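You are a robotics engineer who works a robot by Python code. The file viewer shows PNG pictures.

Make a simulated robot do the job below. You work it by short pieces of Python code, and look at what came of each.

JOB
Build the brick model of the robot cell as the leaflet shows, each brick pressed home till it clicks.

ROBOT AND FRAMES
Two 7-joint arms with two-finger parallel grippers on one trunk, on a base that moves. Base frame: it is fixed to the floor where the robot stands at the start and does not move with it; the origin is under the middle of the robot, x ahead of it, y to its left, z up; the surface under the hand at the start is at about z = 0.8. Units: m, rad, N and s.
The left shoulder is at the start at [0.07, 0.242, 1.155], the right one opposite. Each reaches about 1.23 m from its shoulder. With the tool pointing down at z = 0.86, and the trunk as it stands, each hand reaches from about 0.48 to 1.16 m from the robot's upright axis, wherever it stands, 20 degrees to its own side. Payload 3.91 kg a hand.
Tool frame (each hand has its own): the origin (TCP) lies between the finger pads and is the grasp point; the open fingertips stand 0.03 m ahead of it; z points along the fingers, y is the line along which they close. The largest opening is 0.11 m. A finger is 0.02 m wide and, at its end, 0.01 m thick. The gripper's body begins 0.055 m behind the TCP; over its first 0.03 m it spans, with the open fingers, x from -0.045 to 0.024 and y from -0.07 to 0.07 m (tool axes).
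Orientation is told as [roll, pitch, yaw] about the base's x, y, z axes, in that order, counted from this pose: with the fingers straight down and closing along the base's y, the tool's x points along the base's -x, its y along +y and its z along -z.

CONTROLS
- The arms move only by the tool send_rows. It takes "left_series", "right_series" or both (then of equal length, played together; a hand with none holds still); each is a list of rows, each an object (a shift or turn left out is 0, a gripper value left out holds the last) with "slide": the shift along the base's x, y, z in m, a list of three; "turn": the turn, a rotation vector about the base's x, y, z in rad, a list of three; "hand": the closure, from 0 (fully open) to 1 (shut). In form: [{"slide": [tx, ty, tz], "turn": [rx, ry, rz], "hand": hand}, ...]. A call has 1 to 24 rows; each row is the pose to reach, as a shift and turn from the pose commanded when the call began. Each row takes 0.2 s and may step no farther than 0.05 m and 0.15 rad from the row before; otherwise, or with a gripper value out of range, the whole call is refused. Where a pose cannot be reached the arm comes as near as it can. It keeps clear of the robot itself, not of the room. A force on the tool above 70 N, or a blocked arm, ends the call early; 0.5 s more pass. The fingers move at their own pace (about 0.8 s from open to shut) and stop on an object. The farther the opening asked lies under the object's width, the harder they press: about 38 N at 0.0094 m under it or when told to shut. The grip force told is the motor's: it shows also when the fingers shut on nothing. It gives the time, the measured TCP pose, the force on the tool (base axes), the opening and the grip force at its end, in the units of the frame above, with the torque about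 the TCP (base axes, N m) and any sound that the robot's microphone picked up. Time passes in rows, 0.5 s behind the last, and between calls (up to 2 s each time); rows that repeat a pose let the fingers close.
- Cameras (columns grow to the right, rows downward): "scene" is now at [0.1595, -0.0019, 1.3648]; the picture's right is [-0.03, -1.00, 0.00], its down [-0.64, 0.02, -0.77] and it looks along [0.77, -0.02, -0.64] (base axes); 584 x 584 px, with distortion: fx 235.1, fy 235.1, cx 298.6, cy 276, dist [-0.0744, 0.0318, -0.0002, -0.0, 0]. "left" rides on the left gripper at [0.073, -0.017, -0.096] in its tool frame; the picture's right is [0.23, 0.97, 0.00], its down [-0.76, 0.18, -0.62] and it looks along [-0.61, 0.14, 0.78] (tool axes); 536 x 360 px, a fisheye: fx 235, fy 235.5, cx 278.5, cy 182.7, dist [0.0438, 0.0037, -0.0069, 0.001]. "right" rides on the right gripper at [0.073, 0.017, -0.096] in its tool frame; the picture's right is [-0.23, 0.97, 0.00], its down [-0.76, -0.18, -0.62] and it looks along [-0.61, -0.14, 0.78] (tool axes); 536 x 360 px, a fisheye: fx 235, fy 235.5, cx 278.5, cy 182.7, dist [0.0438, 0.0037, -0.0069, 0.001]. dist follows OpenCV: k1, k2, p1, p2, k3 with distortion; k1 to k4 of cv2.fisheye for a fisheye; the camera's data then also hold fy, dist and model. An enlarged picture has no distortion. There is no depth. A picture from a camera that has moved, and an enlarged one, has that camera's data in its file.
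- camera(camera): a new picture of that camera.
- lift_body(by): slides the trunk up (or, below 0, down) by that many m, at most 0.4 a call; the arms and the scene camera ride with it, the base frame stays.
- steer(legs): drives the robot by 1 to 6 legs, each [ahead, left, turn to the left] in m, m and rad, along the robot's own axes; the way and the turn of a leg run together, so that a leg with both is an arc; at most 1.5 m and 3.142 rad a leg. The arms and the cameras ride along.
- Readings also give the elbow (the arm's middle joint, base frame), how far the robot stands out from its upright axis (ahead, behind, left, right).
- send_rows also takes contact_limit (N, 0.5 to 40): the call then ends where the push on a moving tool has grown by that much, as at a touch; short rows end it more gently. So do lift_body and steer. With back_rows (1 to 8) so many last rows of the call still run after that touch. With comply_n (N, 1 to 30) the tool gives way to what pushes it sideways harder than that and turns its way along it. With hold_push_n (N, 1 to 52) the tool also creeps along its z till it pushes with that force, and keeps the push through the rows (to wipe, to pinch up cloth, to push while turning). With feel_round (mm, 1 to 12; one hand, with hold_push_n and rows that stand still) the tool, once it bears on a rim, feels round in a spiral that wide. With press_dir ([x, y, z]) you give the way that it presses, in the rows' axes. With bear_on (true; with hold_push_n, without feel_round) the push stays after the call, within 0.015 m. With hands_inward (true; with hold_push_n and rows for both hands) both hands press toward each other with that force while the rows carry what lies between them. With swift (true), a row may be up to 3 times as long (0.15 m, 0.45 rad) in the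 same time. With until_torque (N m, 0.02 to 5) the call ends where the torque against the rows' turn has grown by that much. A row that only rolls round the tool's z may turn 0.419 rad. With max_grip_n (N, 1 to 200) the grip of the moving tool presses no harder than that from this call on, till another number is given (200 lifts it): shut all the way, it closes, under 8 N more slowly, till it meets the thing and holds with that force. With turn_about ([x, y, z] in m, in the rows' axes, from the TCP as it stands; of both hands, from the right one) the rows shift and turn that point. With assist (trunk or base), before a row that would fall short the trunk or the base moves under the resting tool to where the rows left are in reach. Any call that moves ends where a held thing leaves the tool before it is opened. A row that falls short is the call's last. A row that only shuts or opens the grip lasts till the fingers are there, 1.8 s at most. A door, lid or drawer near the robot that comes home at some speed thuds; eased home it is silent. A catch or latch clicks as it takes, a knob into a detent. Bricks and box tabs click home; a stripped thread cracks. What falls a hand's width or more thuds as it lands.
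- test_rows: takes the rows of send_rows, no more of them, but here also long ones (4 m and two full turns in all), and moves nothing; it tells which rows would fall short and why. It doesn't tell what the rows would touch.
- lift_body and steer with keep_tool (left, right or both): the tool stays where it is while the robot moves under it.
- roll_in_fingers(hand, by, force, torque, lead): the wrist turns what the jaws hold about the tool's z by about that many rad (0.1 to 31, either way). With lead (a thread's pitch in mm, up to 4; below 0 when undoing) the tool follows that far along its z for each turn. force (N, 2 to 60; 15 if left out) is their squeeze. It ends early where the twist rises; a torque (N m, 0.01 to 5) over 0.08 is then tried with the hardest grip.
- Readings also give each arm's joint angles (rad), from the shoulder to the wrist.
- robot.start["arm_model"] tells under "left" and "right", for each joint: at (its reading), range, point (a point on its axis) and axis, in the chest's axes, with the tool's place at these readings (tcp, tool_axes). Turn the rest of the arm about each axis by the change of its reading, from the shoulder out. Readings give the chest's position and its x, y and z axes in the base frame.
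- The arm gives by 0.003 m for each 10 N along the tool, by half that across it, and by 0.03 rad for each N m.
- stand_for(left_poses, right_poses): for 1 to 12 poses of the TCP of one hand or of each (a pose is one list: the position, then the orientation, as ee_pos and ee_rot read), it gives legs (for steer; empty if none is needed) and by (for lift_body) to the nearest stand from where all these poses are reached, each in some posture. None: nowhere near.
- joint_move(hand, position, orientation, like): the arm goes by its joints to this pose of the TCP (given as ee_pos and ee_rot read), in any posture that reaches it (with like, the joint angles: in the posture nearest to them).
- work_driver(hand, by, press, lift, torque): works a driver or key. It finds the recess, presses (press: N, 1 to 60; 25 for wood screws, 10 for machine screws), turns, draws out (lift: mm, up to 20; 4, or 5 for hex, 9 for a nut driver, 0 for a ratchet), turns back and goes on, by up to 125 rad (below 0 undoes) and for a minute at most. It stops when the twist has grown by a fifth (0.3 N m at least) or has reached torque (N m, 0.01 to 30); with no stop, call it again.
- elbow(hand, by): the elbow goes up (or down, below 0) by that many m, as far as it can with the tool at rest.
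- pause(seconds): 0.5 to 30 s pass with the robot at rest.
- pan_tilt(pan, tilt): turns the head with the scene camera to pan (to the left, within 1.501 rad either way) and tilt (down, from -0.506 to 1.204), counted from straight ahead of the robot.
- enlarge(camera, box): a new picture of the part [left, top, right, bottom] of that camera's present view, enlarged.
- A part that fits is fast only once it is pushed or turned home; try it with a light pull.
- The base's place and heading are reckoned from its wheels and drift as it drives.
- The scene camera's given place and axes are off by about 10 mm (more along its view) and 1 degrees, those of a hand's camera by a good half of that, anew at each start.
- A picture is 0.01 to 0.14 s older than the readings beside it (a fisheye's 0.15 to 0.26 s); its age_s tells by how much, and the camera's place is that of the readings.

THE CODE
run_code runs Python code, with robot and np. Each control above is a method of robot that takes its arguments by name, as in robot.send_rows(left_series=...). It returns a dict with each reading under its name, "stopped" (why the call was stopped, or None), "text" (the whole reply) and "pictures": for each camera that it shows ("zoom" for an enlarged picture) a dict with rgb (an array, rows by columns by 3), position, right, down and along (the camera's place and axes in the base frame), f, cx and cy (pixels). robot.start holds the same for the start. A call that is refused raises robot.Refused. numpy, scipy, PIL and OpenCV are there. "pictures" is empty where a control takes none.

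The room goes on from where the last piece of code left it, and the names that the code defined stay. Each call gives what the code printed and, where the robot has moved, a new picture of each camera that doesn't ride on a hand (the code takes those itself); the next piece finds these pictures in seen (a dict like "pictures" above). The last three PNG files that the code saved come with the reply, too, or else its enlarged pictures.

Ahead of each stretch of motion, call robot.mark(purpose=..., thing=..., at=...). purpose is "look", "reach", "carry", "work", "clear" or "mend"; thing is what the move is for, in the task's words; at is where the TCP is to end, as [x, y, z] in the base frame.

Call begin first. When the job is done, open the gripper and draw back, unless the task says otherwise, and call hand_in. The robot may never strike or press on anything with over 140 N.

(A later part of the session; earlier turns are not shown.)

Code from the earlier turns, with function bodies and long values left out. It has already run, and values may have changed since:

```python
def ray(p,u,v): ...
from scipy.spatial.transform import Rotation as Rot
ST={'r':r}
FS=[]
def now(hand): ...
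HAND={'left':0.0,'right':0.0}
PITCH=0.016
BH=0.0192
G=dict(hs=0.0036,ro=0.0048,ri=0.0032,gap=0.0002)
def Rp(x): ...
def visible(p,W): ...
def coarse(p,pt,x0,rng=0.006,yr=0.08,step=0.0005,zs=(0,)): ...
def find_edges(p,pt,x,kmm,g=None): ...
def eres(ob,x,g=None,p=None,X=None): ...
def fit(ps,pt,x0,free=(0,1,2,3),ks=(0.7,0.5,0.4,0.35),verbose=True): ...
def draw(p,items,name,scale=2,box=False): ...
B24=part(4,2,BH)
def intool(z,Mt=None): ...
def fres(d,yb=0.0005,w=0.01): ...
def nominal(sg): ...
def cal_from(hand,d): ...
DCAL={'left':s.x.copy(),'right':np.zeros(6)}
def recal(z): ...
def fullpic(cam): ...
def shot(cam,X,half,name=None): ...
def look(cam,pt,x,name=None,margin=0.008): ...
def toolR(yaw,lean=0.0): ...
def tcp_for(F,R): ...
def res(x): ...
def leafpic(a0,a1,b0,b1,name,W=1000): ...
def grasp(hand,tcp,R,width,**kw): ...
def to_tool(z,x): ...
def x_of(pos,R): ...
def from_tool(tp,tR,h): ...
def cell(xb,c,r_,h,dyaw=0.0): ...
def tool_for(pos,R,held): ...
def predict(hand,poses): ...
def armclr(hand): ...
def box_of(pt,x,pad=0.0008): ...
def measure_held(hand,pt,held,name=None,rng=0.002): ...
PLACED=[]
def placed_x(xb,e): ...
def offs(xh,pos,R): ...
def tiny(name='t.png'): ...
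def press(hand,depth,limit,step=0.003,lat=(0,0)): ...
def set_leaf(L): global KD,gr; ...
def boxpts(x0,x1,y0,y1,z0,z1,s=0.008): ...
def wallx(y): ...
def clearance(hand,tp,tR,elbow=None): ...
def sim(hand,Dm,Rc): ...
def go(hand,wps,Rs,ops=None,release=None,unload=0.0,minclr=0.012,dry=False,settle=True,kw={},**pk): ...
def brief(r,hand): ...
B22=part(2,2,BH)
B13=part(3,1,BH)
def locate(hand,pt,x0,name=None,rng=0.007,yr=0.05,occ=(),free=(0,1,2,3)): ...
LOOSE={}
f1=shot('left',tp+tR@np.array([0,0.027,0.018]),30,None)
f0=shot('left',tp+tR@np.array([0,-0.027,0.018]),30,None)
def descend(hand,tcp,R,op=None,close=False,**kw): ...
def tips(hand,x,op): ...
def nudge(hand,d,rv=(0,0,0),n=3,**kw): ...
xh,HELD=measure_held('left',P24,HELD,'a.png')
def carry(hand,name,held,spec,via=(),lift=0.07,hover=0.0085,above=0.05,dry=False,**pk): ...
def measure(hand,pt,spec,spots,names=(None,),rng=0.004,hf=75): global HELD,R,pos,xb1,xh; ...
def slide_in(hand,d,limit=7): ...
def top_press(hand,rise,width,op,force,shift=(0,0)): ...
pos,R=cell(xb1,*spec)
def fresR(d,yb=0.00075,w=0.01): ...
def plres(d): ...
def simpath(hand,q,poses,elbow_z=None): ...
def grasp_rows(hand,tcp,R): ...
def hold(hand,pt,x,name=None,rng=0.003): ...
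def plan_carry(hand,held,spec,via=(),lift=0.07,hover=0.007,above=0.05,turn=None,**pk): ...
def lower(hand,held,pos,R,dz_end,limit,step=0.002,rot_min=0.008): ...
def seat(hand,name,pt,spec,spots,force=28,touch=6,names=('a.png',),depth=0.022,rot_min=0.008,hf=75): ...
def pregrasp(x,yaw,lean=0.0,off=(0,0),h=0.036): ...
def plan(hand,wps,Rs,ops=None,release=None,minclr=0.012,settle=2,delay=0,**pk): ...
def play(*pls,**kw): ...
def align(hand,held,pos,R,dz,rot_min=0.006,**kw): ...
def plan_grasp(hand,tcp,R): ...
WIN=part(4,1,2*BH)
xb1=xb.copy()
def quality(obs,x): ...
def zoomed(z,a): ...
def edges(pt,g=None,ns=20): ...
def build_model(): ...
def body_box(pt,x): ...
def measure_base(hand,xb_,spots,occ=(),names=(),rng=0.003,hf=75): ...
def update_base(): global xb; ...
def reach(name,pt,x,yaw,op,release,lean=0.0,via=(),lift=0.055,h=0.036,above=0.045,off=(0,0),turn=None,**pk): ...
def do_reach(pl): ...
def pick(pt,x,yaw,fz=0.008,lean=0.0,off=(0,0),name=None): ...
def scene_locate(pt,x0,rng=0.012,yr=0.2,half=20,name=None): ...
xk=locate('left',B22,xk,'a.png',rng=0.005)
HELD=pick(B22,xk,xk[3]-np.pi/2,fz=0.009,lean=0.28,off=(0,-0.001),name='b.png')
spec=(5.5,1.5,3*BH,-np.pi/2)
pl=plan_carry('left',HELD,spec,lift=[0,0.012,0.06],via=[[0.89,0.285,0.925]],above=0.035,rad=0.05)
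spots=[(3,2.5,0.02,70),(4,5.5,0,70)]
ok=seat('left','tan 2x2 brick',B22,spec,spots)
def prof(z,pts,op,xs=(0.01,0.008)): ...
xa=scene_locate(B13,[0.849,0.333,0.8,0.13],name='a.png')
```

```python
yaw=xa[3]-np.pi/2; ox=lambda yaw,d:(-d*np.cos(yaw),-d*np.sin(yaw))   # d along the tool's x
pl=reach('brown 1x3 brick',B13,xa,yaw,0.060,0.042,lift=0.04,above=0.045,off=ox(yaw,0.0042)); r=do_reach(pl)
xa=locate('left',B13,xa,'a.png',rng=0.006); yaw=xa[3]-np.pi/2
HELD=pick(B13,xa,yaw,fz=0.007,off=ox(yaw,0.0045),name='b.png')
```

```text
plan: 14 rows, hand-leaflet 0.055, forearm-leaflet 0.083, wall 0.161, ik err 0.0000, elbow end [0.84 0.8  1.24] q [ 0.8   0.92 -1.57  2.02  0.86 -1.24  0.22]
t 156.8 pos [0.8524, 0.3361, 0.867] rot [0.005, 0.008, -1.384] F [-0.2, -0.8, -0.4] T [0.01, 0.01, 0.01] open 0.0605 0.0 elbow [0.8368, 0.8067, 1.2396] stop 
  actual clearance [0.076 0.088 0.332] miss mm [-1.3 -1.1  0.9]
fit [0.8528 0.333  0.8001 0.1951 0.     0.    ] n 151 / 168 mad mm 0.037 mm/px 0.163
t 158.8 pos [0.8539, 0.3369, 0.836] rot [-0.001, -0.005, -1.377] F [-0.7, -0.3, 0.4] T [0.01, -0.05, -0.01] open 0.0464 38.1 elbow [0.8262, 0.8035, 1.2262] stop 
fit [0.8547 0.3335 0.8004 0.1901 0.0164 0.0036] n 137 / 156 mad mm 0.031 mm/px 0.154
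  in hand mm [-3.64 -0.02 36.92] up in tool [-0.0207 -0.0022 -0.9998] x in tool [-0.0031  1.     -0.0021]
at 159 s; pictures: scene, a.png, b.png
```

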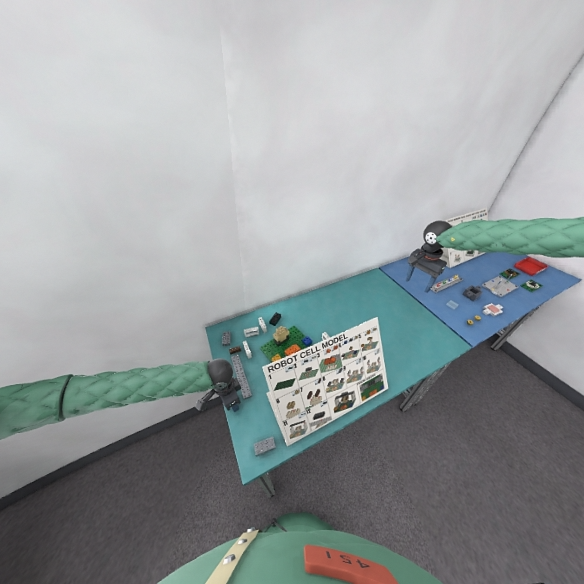

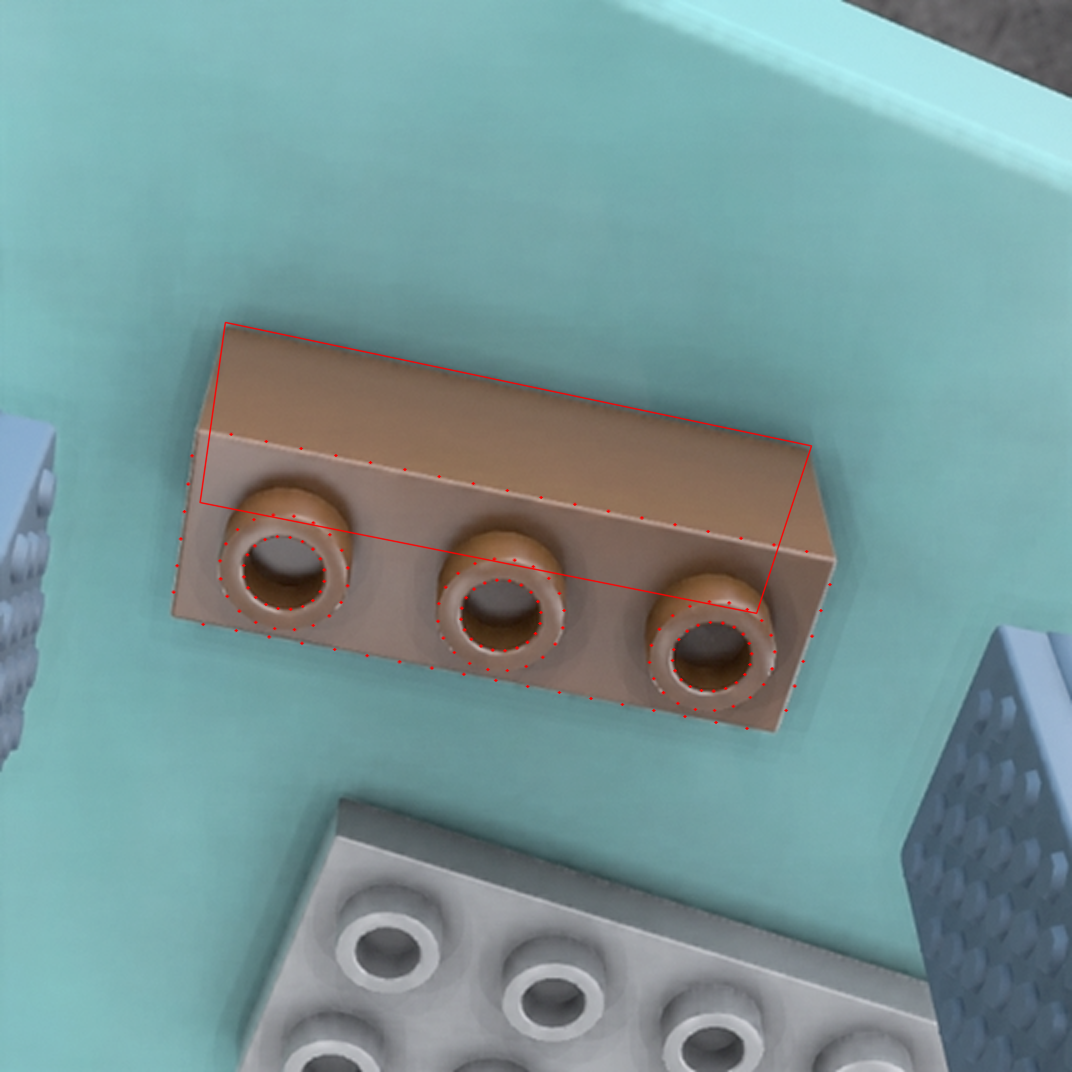

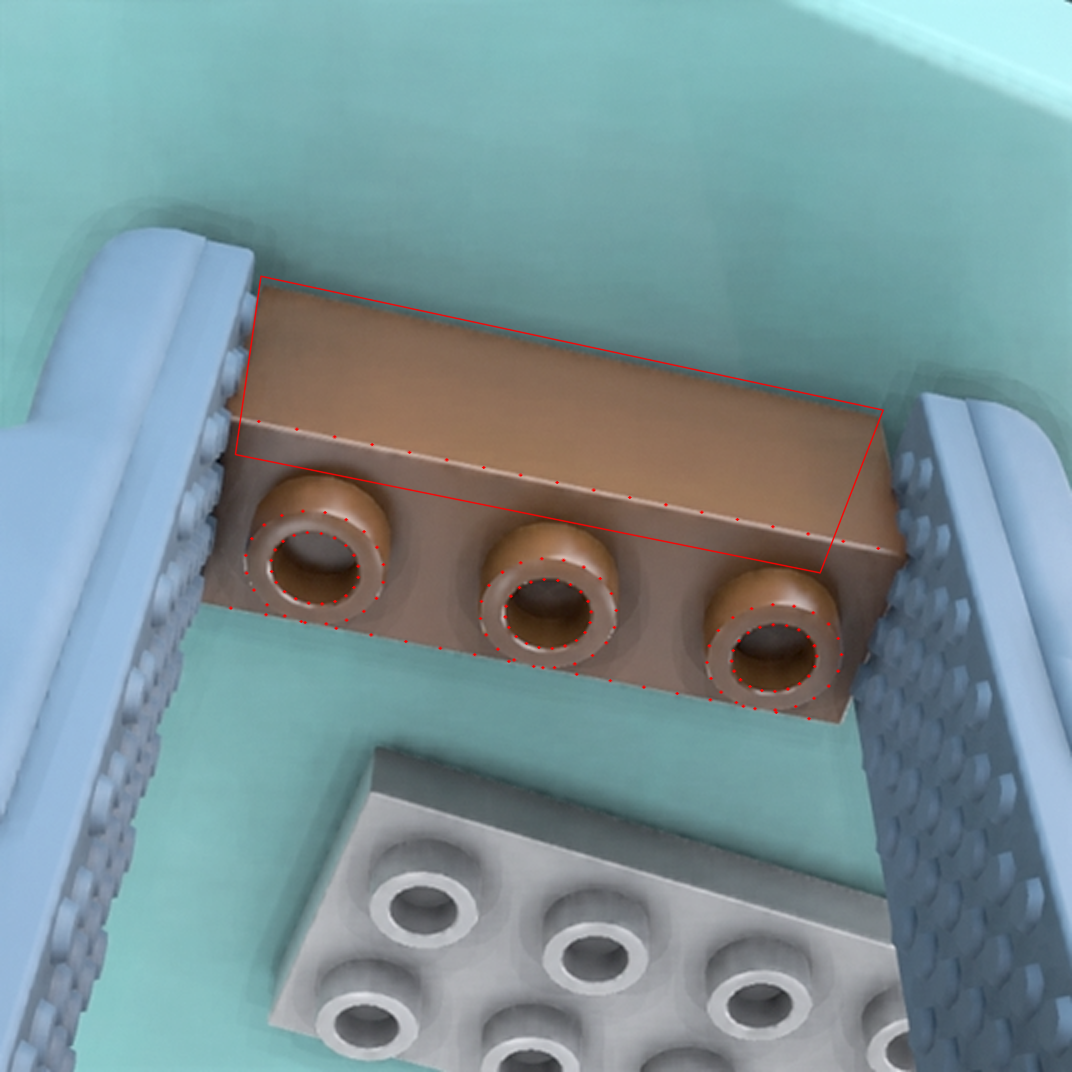

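```python
def with_bottom(pt,cam_pos,x):
    R=Rp(x); c=(np.array(cam_pos)-x[:3])@R; hx=pt['nx']*PITCH/2-G['gap']; hy=pt['ny']*PITCH/2-G['gap']; zb=0.0003; segs=list(pt.get('segs',[]))
    for sg in (-1,1):
        if (sg*c[0]-hx)/c[2]>0.2: segs.append(([sg*hx,-hy,zb],[sg*hx,hy,zb]))
        if (sg*c[1]-hy)/c[2]>0.2: segs.append(([-hx,sg*hy,zb],[hx,sg*hy,zb]))
    return dict(pt,segs=segs)
def measure_held(hand,pt,held,name=None,rng=0.002):
    tp,tR=now(hand); x0=from_tool(tp,tR,held); z=look(hand,pt,x0)
    if pt['ny']==1: z=shot(hand,x0[:3]+[0,0,pt['H']*0.7],(62 if pt['nx']==3 else 88))
    x=coarse(z,pt,x0,rng=rng,yr=0.02); x,_=fit(z,pt,x,free=(0,1,2,3),verbose=False)
    p2=with_bottom(pt,z['position'],x); x,_=fit(z,p2,x,free=range(6),ks=(0.7,0.5,0.4,0.35))
    if name: draw(z,[(p2,x)],name)
    return x,to_tool(z,x)
def hold(hand,pt,x,name=None,rng=0.003):
    z=look(hand,pt,x); x=coarse(z,pt,x,rng=rng,yr=0.03,zs=(-0.0015,0,0.0015)); x,_=fit(z,pt,x,free=(0,1,2,3))
    if name: draw(z,[(pt,x)],name,box=True)
    h=to_tool(z,x); print('  in hand mm',(h[0]*1000).round(2),'up in tool',h[1][:,2].round(4),'x in tool',h[1][:,0].round(4)); return h
HELD=hold('left',B13,xa)
spec=(4,2,3*BH,-np.pi/2)
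pl=plan_carry('left',HELD,(4-4.5/16,2,3*BH,-np.pi/2),lift=0.09,above=0.04,rad=0.05)
robot.mark(purpose='carry',thing='brown 1x3 brick',at=pl['at']); r=play(pl)
spots=[(2.5,3,0.01,75),(5.5,1.5,0.075,55)]
measure('left',B13,spec,spots,names=('a.png','b.png','c.png'))
```

```text
fit [0.8548 0.3331 0.8004 0.1895 0.     0.    ] n 134 / 156 mad mm 0.042 mm/px 0.155
  in hand mm [-3.98 -0.02 36.92] up in tool [-0.0039 -0.0025 -1.    ] x in tool [-0.0037  1.     -0.0025]
  plan: 14 rows, hand-leaflet 0.050, forearm-leaflet 0.085, wall 0.172, ik err 0.0000, elbow end [0.91 0.58 1.22] q [ 0.98  0.51 -1.46  1.52  1.07 -1.36  0.12]
t 161.9 pos [1.0178, 0.1076, 0.9059] rot [0.003, -0.004, -1.291] F [-0.3, 0.2, 0.8] T [0.0, 0.02, -0.01] open 0.0464 37.9 elbow [0.91, 0.5932, 1.2228] stop 
  actual clearance [0.144 0.152 0.174] miss mm [-1.7 -0.4 -2.4]
fit [ 1.0192  0.105   0.8674  0.2815  0.0022 -0.0128] n 167 / 179 mad mm 0.034 mm/px 0.158
  slip mm [-0.45  0.2   0.54] rot [-0.0075 -0.0014 -0.0053]
  plate [ 1.0046  0.0724  0.799   1.8492 -0.0017 -0.    ] quality 0.53
offset mm [ 1.9  -2.87 -4.48] rot [-0.0038  0.0128 -0.0031]
at 162 s; pictures: scene, a.png, b.png, c.png
```

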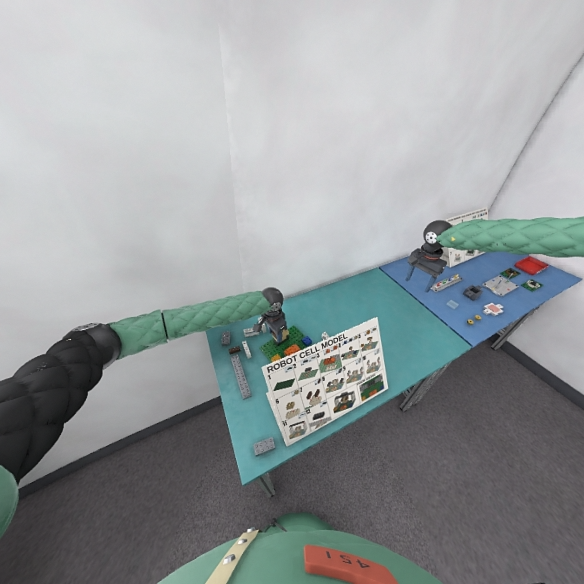

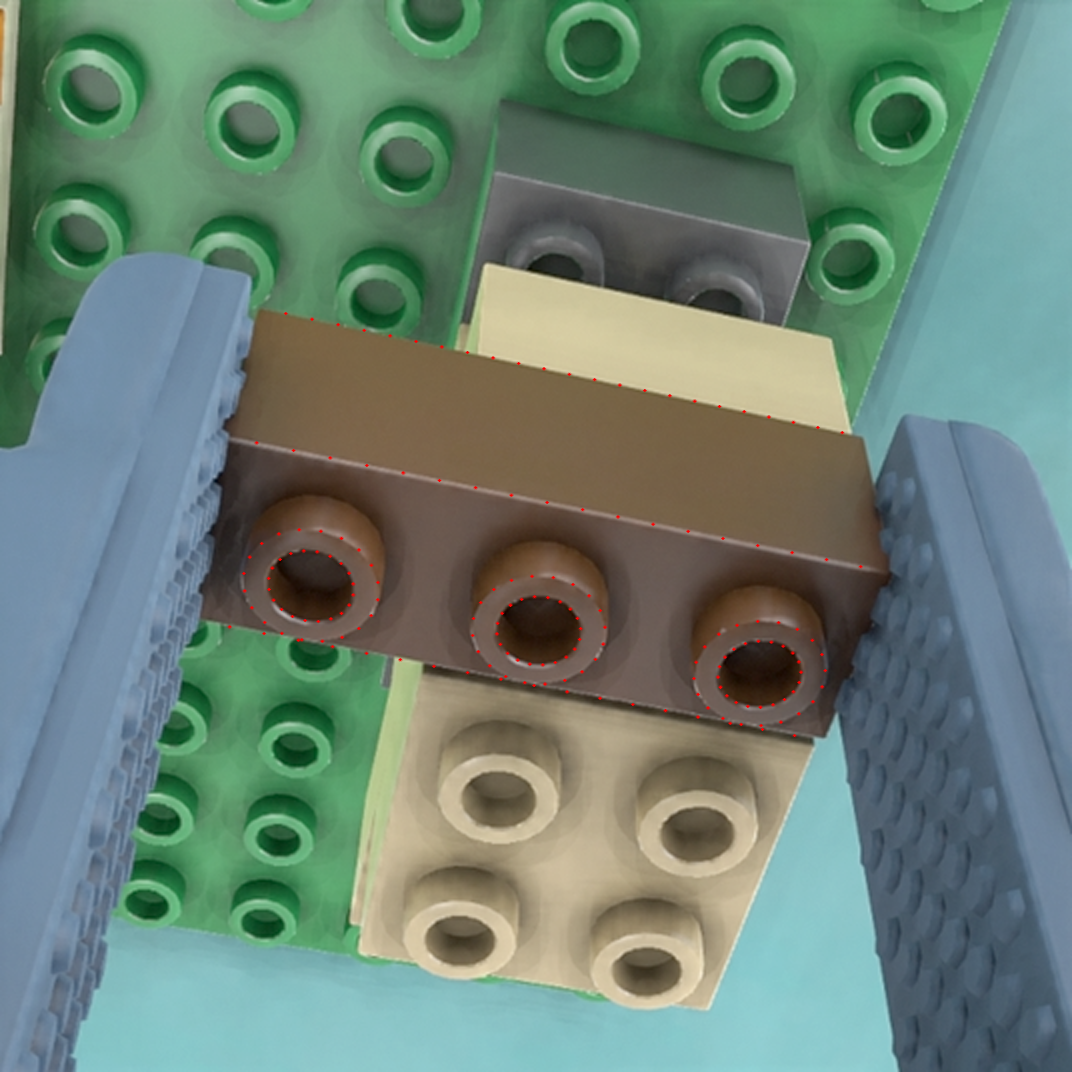

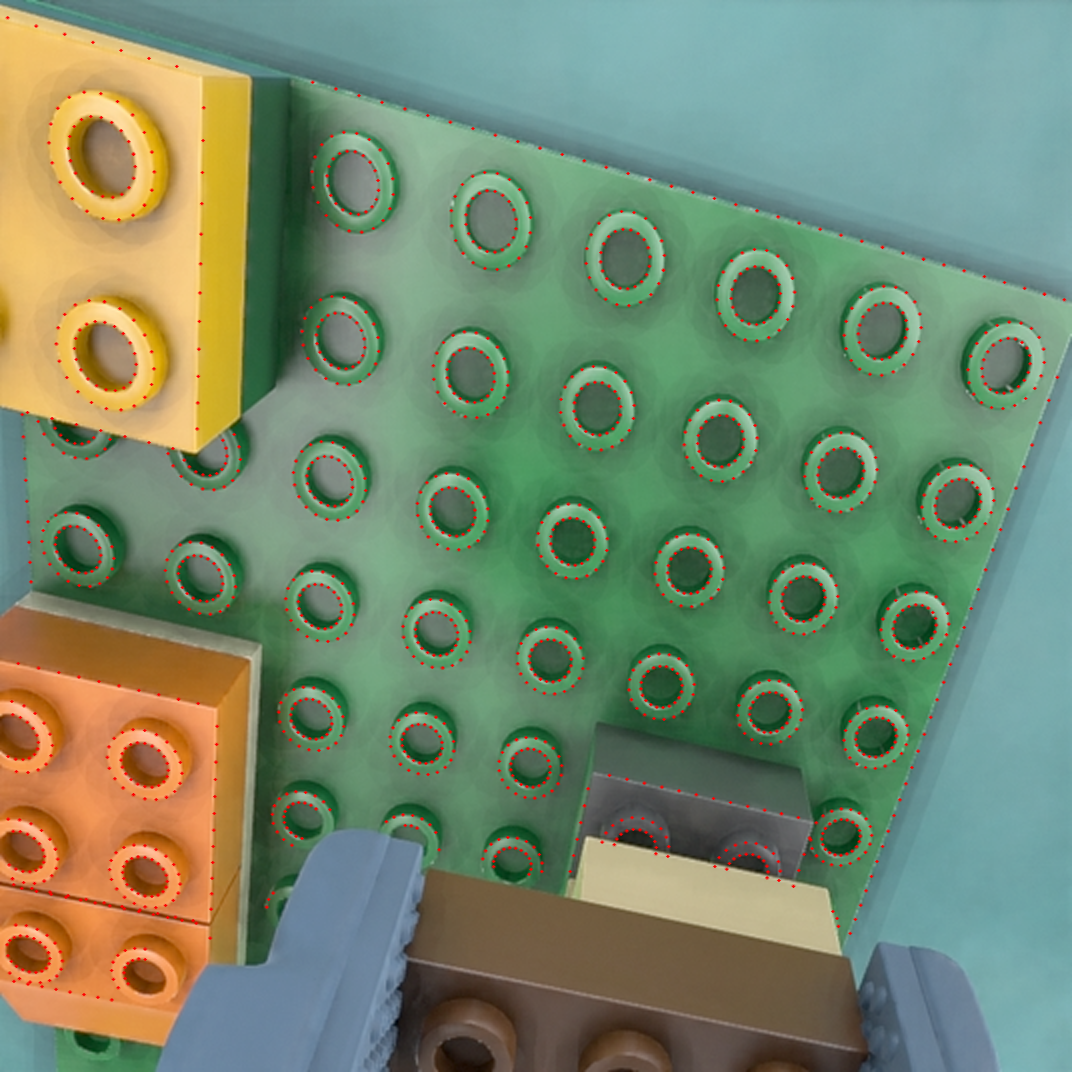

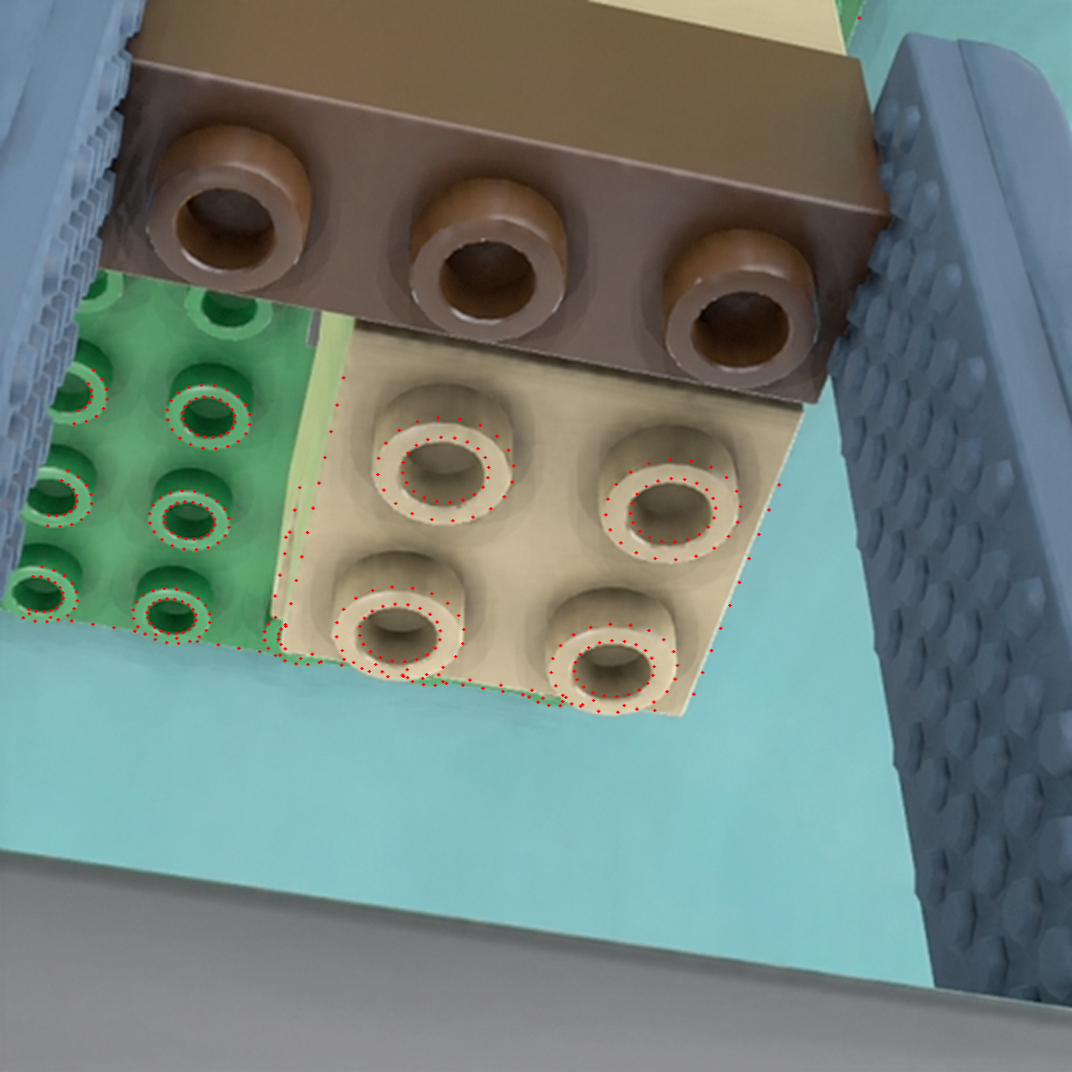

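```python
def lower(hand,held,pos,R,dz_end,limit,step=0.002,rot_min=0.008):
    p0,Rc=now(hand); tp,tR=tool_for(pos,R,held); rv=Rot.from_matrix(tR@Rc.T).as_rotvec()
    rv=np.where(np.abs(rv)>rot_min,rv*0.7,0); tR=Rot.from_rotvec(rv).as_matrix()@Rc; d=pos-tR@held[0]-p0
    zend=d[2]+dz_end; z1=min(0.001,d[2]+0.0058); n=max(1,int(np.ceil(abs(zend-z1)/step)))
    rows=[{'slide':[d[0],d[1],z1],'turn':rv.tolist()}]+[{'slide':[d[0],d[1],z1+(zend-z1)*(i+1)/n],'turn':rv.tolist()} for i in range(n)]
    r=robot.send_rows(**{hand+'_series':rows},contact_limit=limit); brief(r,hand); return r
def slide_in(hand,d,limit=7):
    d=np.array(d); d=d*(1+0.0003/max(np.linalg.norm(d),1e-4)); d=d.tolist()
    rows=[{'slide':[d[0],d[1],0.0003]},{'slide':[d[0],d[1],-0.001]},{'slide':[d[0],d[1],-0.003]},{'slide':[d[0],d[1],-0.005]},{'slide':[d[0],d[1],-0.007]}]
    r=robot.send_rows(**{hand+'_series':rows},contact_limit=limit); brief(r,hand); return r
REF=[None]
def measure(hand,pt,spec,spots,names=(None,),rng=0.004,hf=75):
    global HELD,xb1,xh,pos,R
    xh,H2=measure_held(hand,pt,HELD,names[0]); print('  slip mm',((H2[0]-HELD[0])*1000).round(2),'rot',Rot.from_matrix(H2[1]@HELD[1].T).as_rotvec().round(4)); HELD=H2
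    xb1=measure_base(hand,xb1,spots,[box_of(pt,xh)],names=names[1:],rng=rng,hf=hf)
    pos,R=cell(xb1,*spec)
    if REF[0]:
        e=[e for e in PLACED if e[0]==REF[0]][0]; x0=placed_x(xb1,e); z=look(hand,e[1],x0,margin=0.003); z['occ']+=[box_of(pt,xh)]+[body_box(f[1],placed_x(xb1,f)) for f in PLACED if f is not e]
        x,_=fit(z,e[1],x0,free=(0,1),verbose=False); print('  local shift mm',((x-x0)[:2]*1000).round(2)); pos=pos+np.r_[(x-x0)[:2],0]
    offs(xh,pos,R)
REF[0]='tan 2x2 top'
measure('left',B13,spec,spots)
ok=seat('left','brown 1x3 brick',B13,spec,spots,force=14,touch=4,depth=0.014,rot_min=0.02)
if ok: PLACED.append(('brown left',B13,*spec)); update_base()
```

```text
fit [ 1.0191  0.1051  0.8676  0.2803 -0.0015 -0.011 ] n 165 / 179 mad mm 0.033 mm/px 0.158
  slip mm [ 0.11 -0.08 -0.23] rot [ 0.0027 -0.0031  0.0012]
  plate [ 1.0046  0.0724  0.7989  1.8491 -0.0011  0.0001] quality 0.56
  local shift mm [ 0.   -0.43]
offset mm [ 2.01 -3.41 -4.71] rot [ 0.0004  0.0111 -0.002 ]
t 163.3 pos [1.0186, 0.1046, 0.9048] rot [0.003, -0.004, -1.291] F [0.2, -0.7, 1.6] T [-0.04, 0.01, -0.01] open 0.0464 38.0 elbow [0.9149, 0.5914, 1.2172] stop stopped in row 5 (left hand): the force on the tool changed by as much as w
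fit [ 1.0209  0.1015  0.8666  0.2798  0.0042 -0.0124] n 153 / 179 mad mm 0.040 mm/px 0.158
  slip mm [ 0.13  0.02 -0.01] rot [-0.001   0.005  -0.0009]
  plate [ 1.0047  0.0711  0.7982  1.8474  0.0008 -0.0021] quality 0.53
  local shift mm [ 0.06 -0.31]
offset mm [ 0.2  -1.05 -4.27] rot [-0.0034  0.0103 -0.0033]
  on top of the studs: slide in
t 164.7 pos [1.0193, 0.1046, 0.9033] rot [0.003, -0.004, -1.291] F [0.7, -0.7, -1.3] T [0.01, 0.01, 0.0] open 0.0464 38.0 elbow [0.9137, 0.5878, 1.219] stop stopped in row 4 (left hand): the force on the tool changed by as much as w
fit [ 1.0214  0.102   0.8677  0.2818  0.0036 -0.0102] n 155 / 179 mad mm 0.039 mm/px 0.158
  slip mm [-0.01  0.03  0.  ] rot [-0.001  -0.0003 -0.001 ]
  plate [ 1.0055  0.0729  0.8007  1.8474  0.0038 -0.0126] quality 0.54
  local shift mm [ 0.06 -0.22]
offset mm [-0.09  0.03 -2.64] rot [ 0.0002 -0.0024 -0.0052]
t 166.2 pos [1.0202, 0.1047, 0.9002] rot [0.003, -0.004, -1.291] F [0.5, -0.7, 1.3] T [-0.05, 0.04, -0.02] open 0.0464 38.1 elbow [0.9097, 0.5876, 1.2192] stop stopped in row 5 (left hand): the force on the tool changed by as much as w
  >> ['heard: click']
fit [ 1.0235  0.1007  0.8643  0.2788 -0.0051 -0.0067] n 164 / 179 mad mm 0.033 mm/px 0.158
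  slip mm [-0.1  -0.09 -0.06] rot [ 0.0036 -0.0058  0.0037]
  plate [ 1.0069  0.0711  0.8006  1.8509 -0.0017  0.0003] quality 0.57
  local shift mm [-0.02 -0.07]
offset mm [-0.17  0.22  0.25] rot [0.0033 0.007  0.0013]
clicked True
at 166 s; pictures: scene, a.png
```

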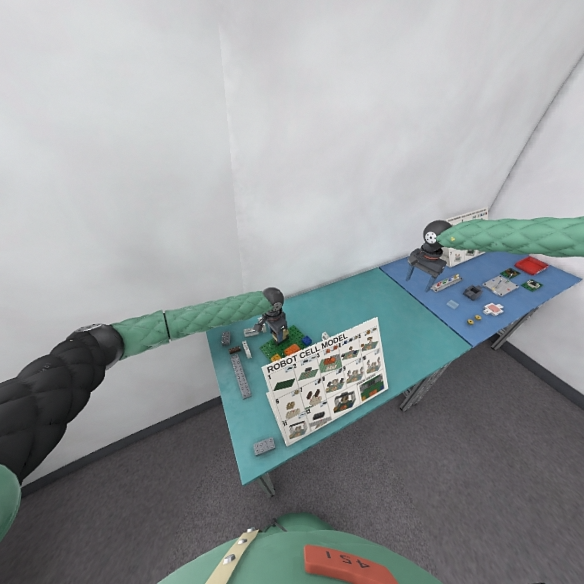

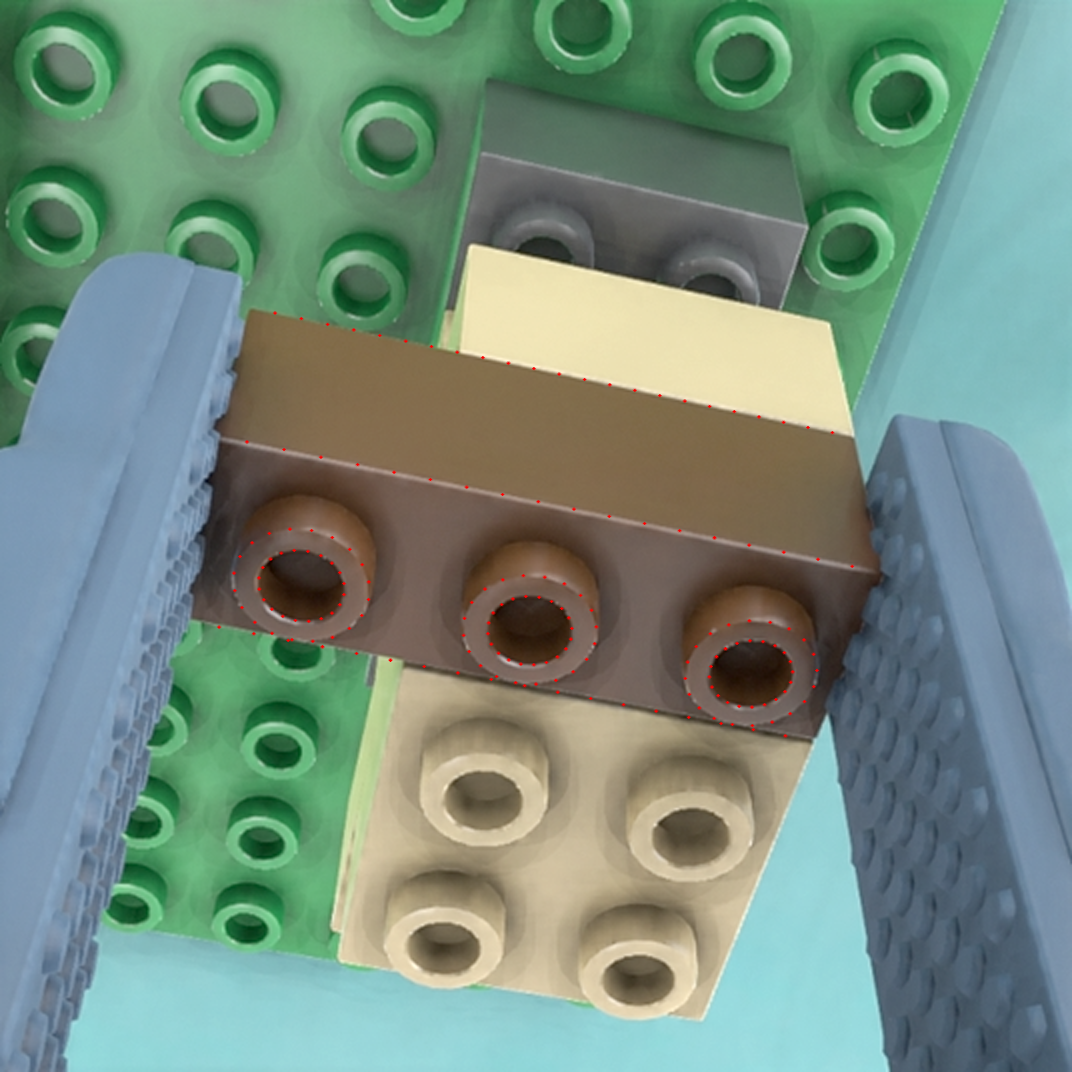

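```python
xa=LOOSE['brownB'][1].copy(); yaw=xa[3]-np.pi/2; o=np.array(ox(yaw,-0.005))+[0,0.0035]
pl=reach('brown 1x3 brick',B13,xa,yaw,0.0515,0.056,lean=-0.25,lift=0.04,h=0.029,above=0.06,off=o,rad=0.03); r=do_reach(pl)
xa=locate('left',B13,xa,'a.png',rng=0.005)
xw=locate('left',WIN,LOOSE['winA'][1],'b.png',rng=0.004); LOOSE['winA']=(WIN,xw)
print('tips in brown frame',tips('left',xa,ST['r']['left_opening']).tolist())
print('outer corners in window frame',tips('left',xw,ST['r']['left_opening']+0.021).tolist())
```

```text
plan: 17 rows, hand-leaflet 0.152, forearm-leaflet 0.160, wall 0.080, ik err 0.0000, elbow end [0.87 0.69 1.2 ] q [ 0.83  0.69 -1.26  1.4   1.27 -1.42  1.02]
t 170.4 pos [1.0764, 0.2852, 0.8588] rot [0.003, 0.251, -0.011] F [-0.7, 0.0, -0.8] T [0.03, 0.03, 0.04] open 0.0521 0.1 elbow [0.8673, 0.6983, 1.1982] stop 
  actual clearance [0.229 0.266 0.083] miss mm [-2.5 -0.3  0.1]
fit [1.0664 0.2812 0.7982 1.5571 0.     0.    ] n 139 / 162 mad mm 0.035 mm/px 0.165
fit [1.0419 0.2331 0.7982 0.0481 0.     0.    ] n 210 / 215 mad mm 0.050 mm/px 0.261
tips in brown frame [[-21.74, -11.96, 28.06], [-21.8, 7.42, 33.01], [30.36, -11.81, 28.19], [30.3, 7.56, 33.14]]
outer corners in window frame [[36.76, 13.88, 28.02], [17.41, 15.01, 32.97], [41.07, 86.85, 28.21], [21.73, 87.98, 33.16]]
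at 170 s; pictures: scene, a.png, b.png
```

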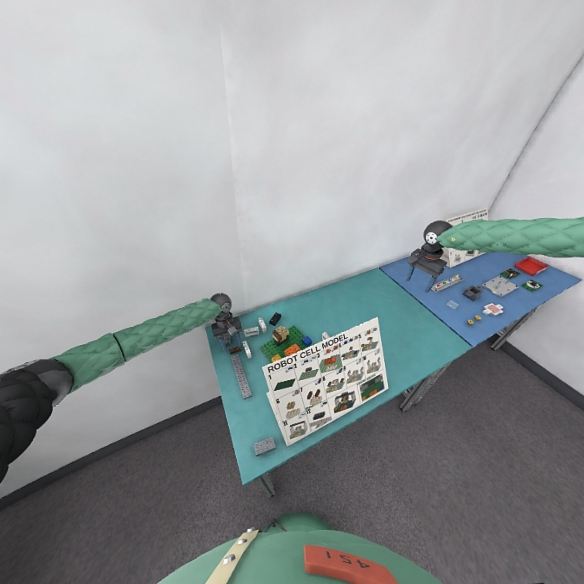

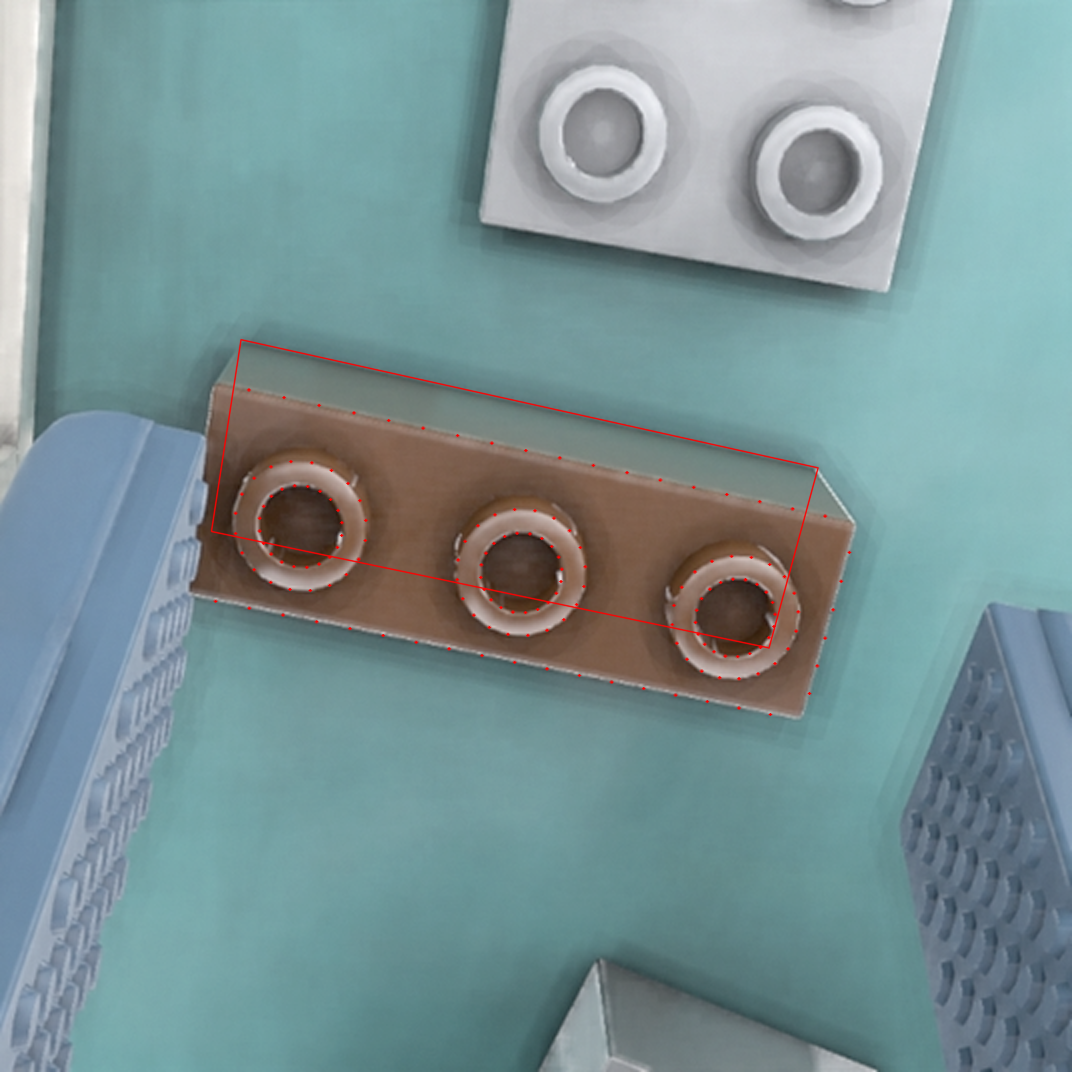

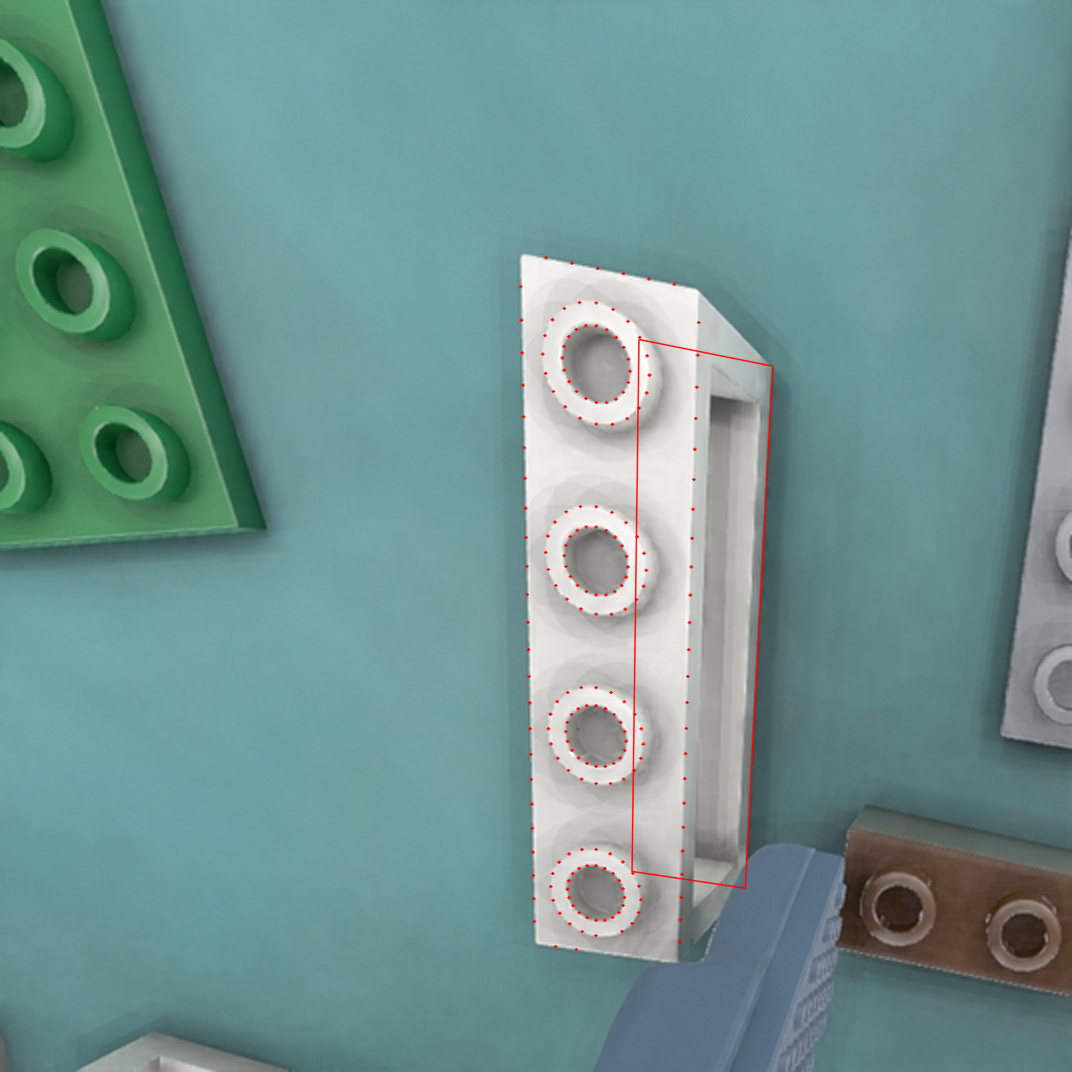

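```python
yaw=xa[3]-np.pi/2; Rg=toolR(yaw,-0.25); o=np.array(ox(yaw,-0.0052))+[0,0.0004]; tg=tcp_for(xa[:3]+[o[0],o[1],0.0105],Rg)
p0,Rc=now('left'); d=tg-p0
rows=[{'slide':[d[0],d[1],d[2]*0.25]},{'slide':[d[0],d[1],d[2]*0.6]},{'slide':d.tolist()},{'slide':d.tolist()}]
r=robot.send_rows(left_series=rows,contact_limit=4); brief(r,'left')
if not r['stopped']:
    r=robot.send_rows(left_series=[{'hand':1.0}]); HAND['left']=1.0; brief(r,'left')
    HELD=hold('left',B13,xa,'a.png')
xw2=locate('left',WIN,xw,'b.png',rng=0.004); print((xw2-xw).round(4))
```

```text
t 171.7 pos [1.0803, 0.2798, 0.838] rot [0.001, 0.251, -0.011] F [-0.4, 0.4, 0.9] T [-0.04, 0.0, 0.02] open 0.0521 0.0 elbow [0.8677, 0.6864, 1.1889] stop 
t 172.7 pos [1.0806, 0.28, 0.8379] rot [-0.003, 0.254, -0.013] F [0.1, 0.1, 2.0] T [-0.05, 0.01, 0.0] open 0.0462 37.8 elbow [0.8677, 0.6864, 1.1889] stop 
fit [1.066  0.2817 0.7993 1.5579 0.     0.    ] n 140 / 160 mad mm 0.034 mm/px 0.159
  in hand mm [ 3.02  0.   40.77] up in tool [ 0.2506 -0.0015 -0.9681] x in tool [-0.0016  1.     -0.002 ]
fit [1.0416 0.2341 0.7994 0.0455 0.     0.    ] n 210 / 216 mad mm 0.046 mm/px 0.288
[-0.0003  0.001   0.0012 -0.0026  0.      0.    ]
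at 173 s; pictures: scene, a.png, b.png
```

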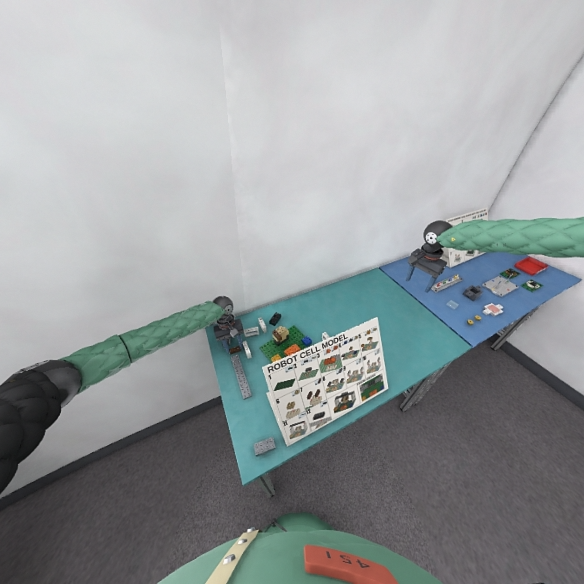

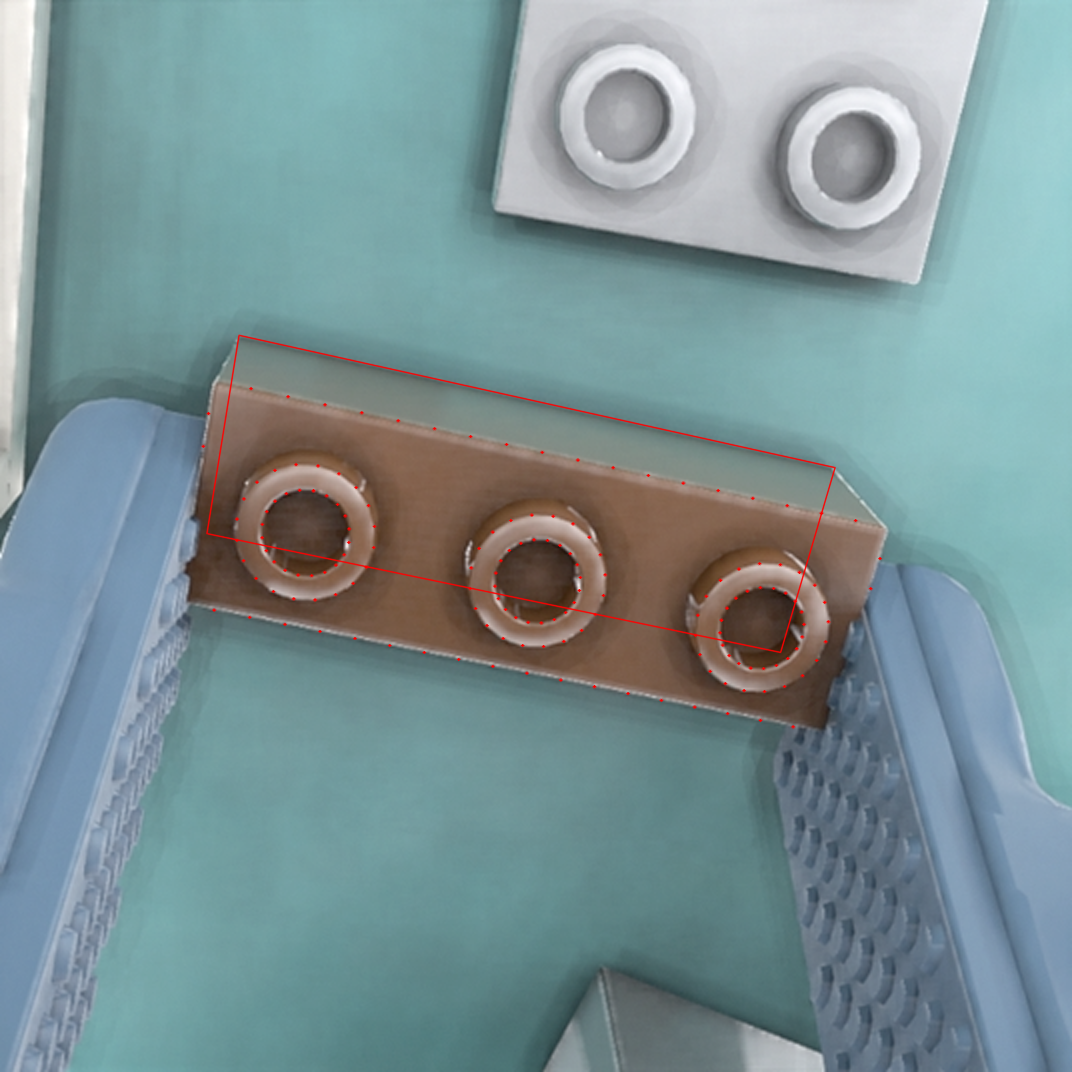

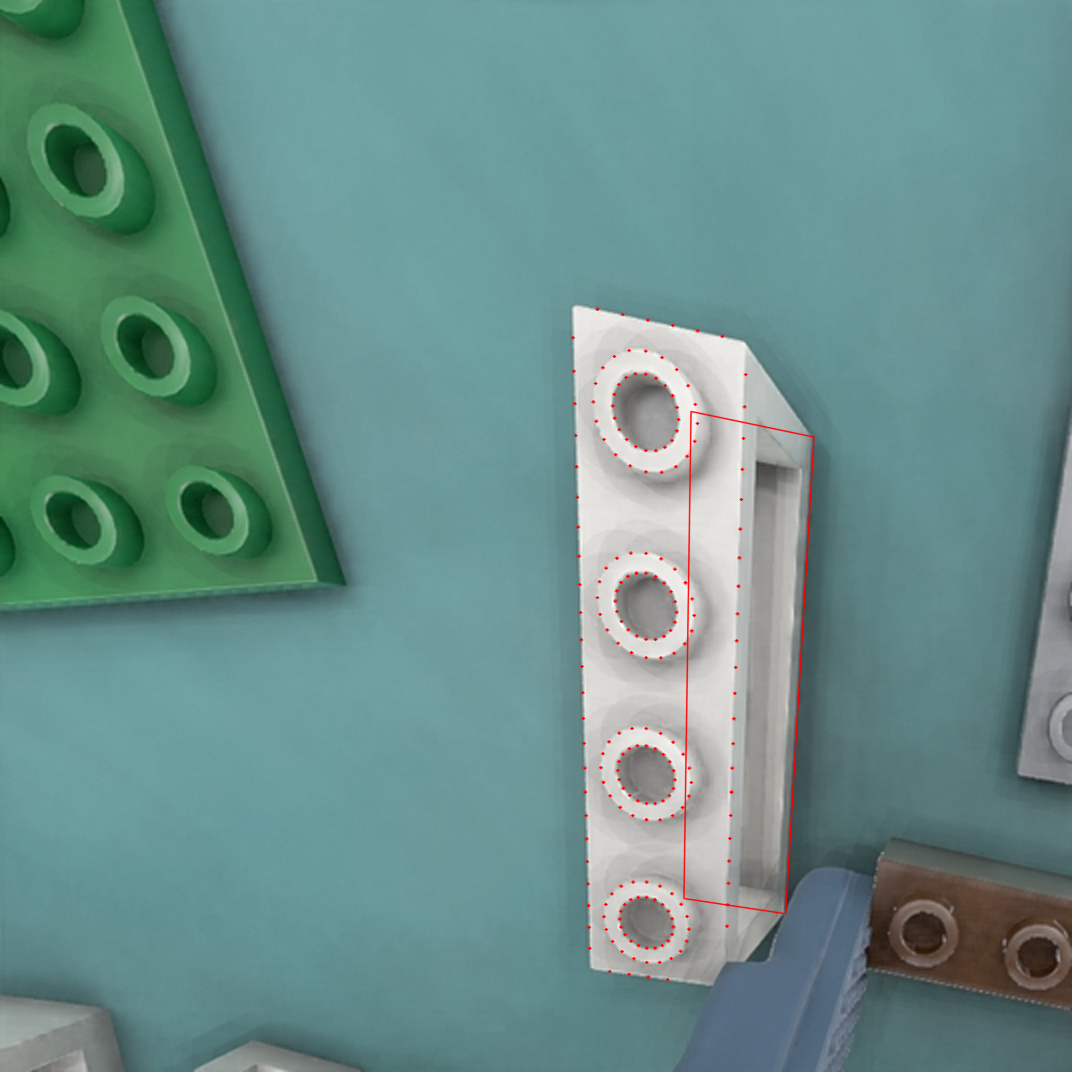

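```python
spec=(7,2,3*BH,-np.pi/2)
pl=plan_carry('left',HELD,(7+4.5/16,2,3*BH,-np.pi/2),lift=[0.002,0.006,0.115],above=0.052,hover=0.008,rad=0.035)
robot.mark(purpose='carry',thing='brown 1x3 brick',at=pl['at']); r=play(pl)
spots=[(5.5,4.5,0.01,70),(5,1.7,0.075,60)]
measure('left',B13,spec,spots,names=('a.png','b.png','c.png'))
```

```text
plan: 18 rows, hand-leaflet 0.171, forearm-leaflet 0.154, wall 0.078, ik err 0.0000, elbow end [0.92 0.46 1.23] q [ 1.06  0.28 -1.5   1.22  1.15 -1.58  0.06]
t 176.6 pos [1.0391, 0.0378, 0.9086] rot [0.005, 0.248, -1.286] F [0.0, 0.5, -0.1] T [0.04, -0.02, -0.02] open 0.0462 38.1 elbow [0.9188, 0.4682, 1.2287] stop 
  actual clearance [0.174 0.155 0.149] miss mm [ 0.2  1.7 -1.7]
fit [ 1.0374  0.0528  0.8697  0.2827  0.0201 -0.0062] n 151 / 160 mad mm 0.037 mm/px 0.159
  slip mm [ 0.56  0.06 -0.02] rot [-0.0021  0.0218 -0.0013]
  plate [ 1.006   0.0728  0.7991  1.8507  0.0005 -0.0019] quality 0.49
  local shift mm [0.01 0.01]
offset mm [-1.83  3.56 -6.51] rot [-0.0196  0.0043 -0.0029]
at 177 s; pictures: scene, a.png, b.png, c.png
```

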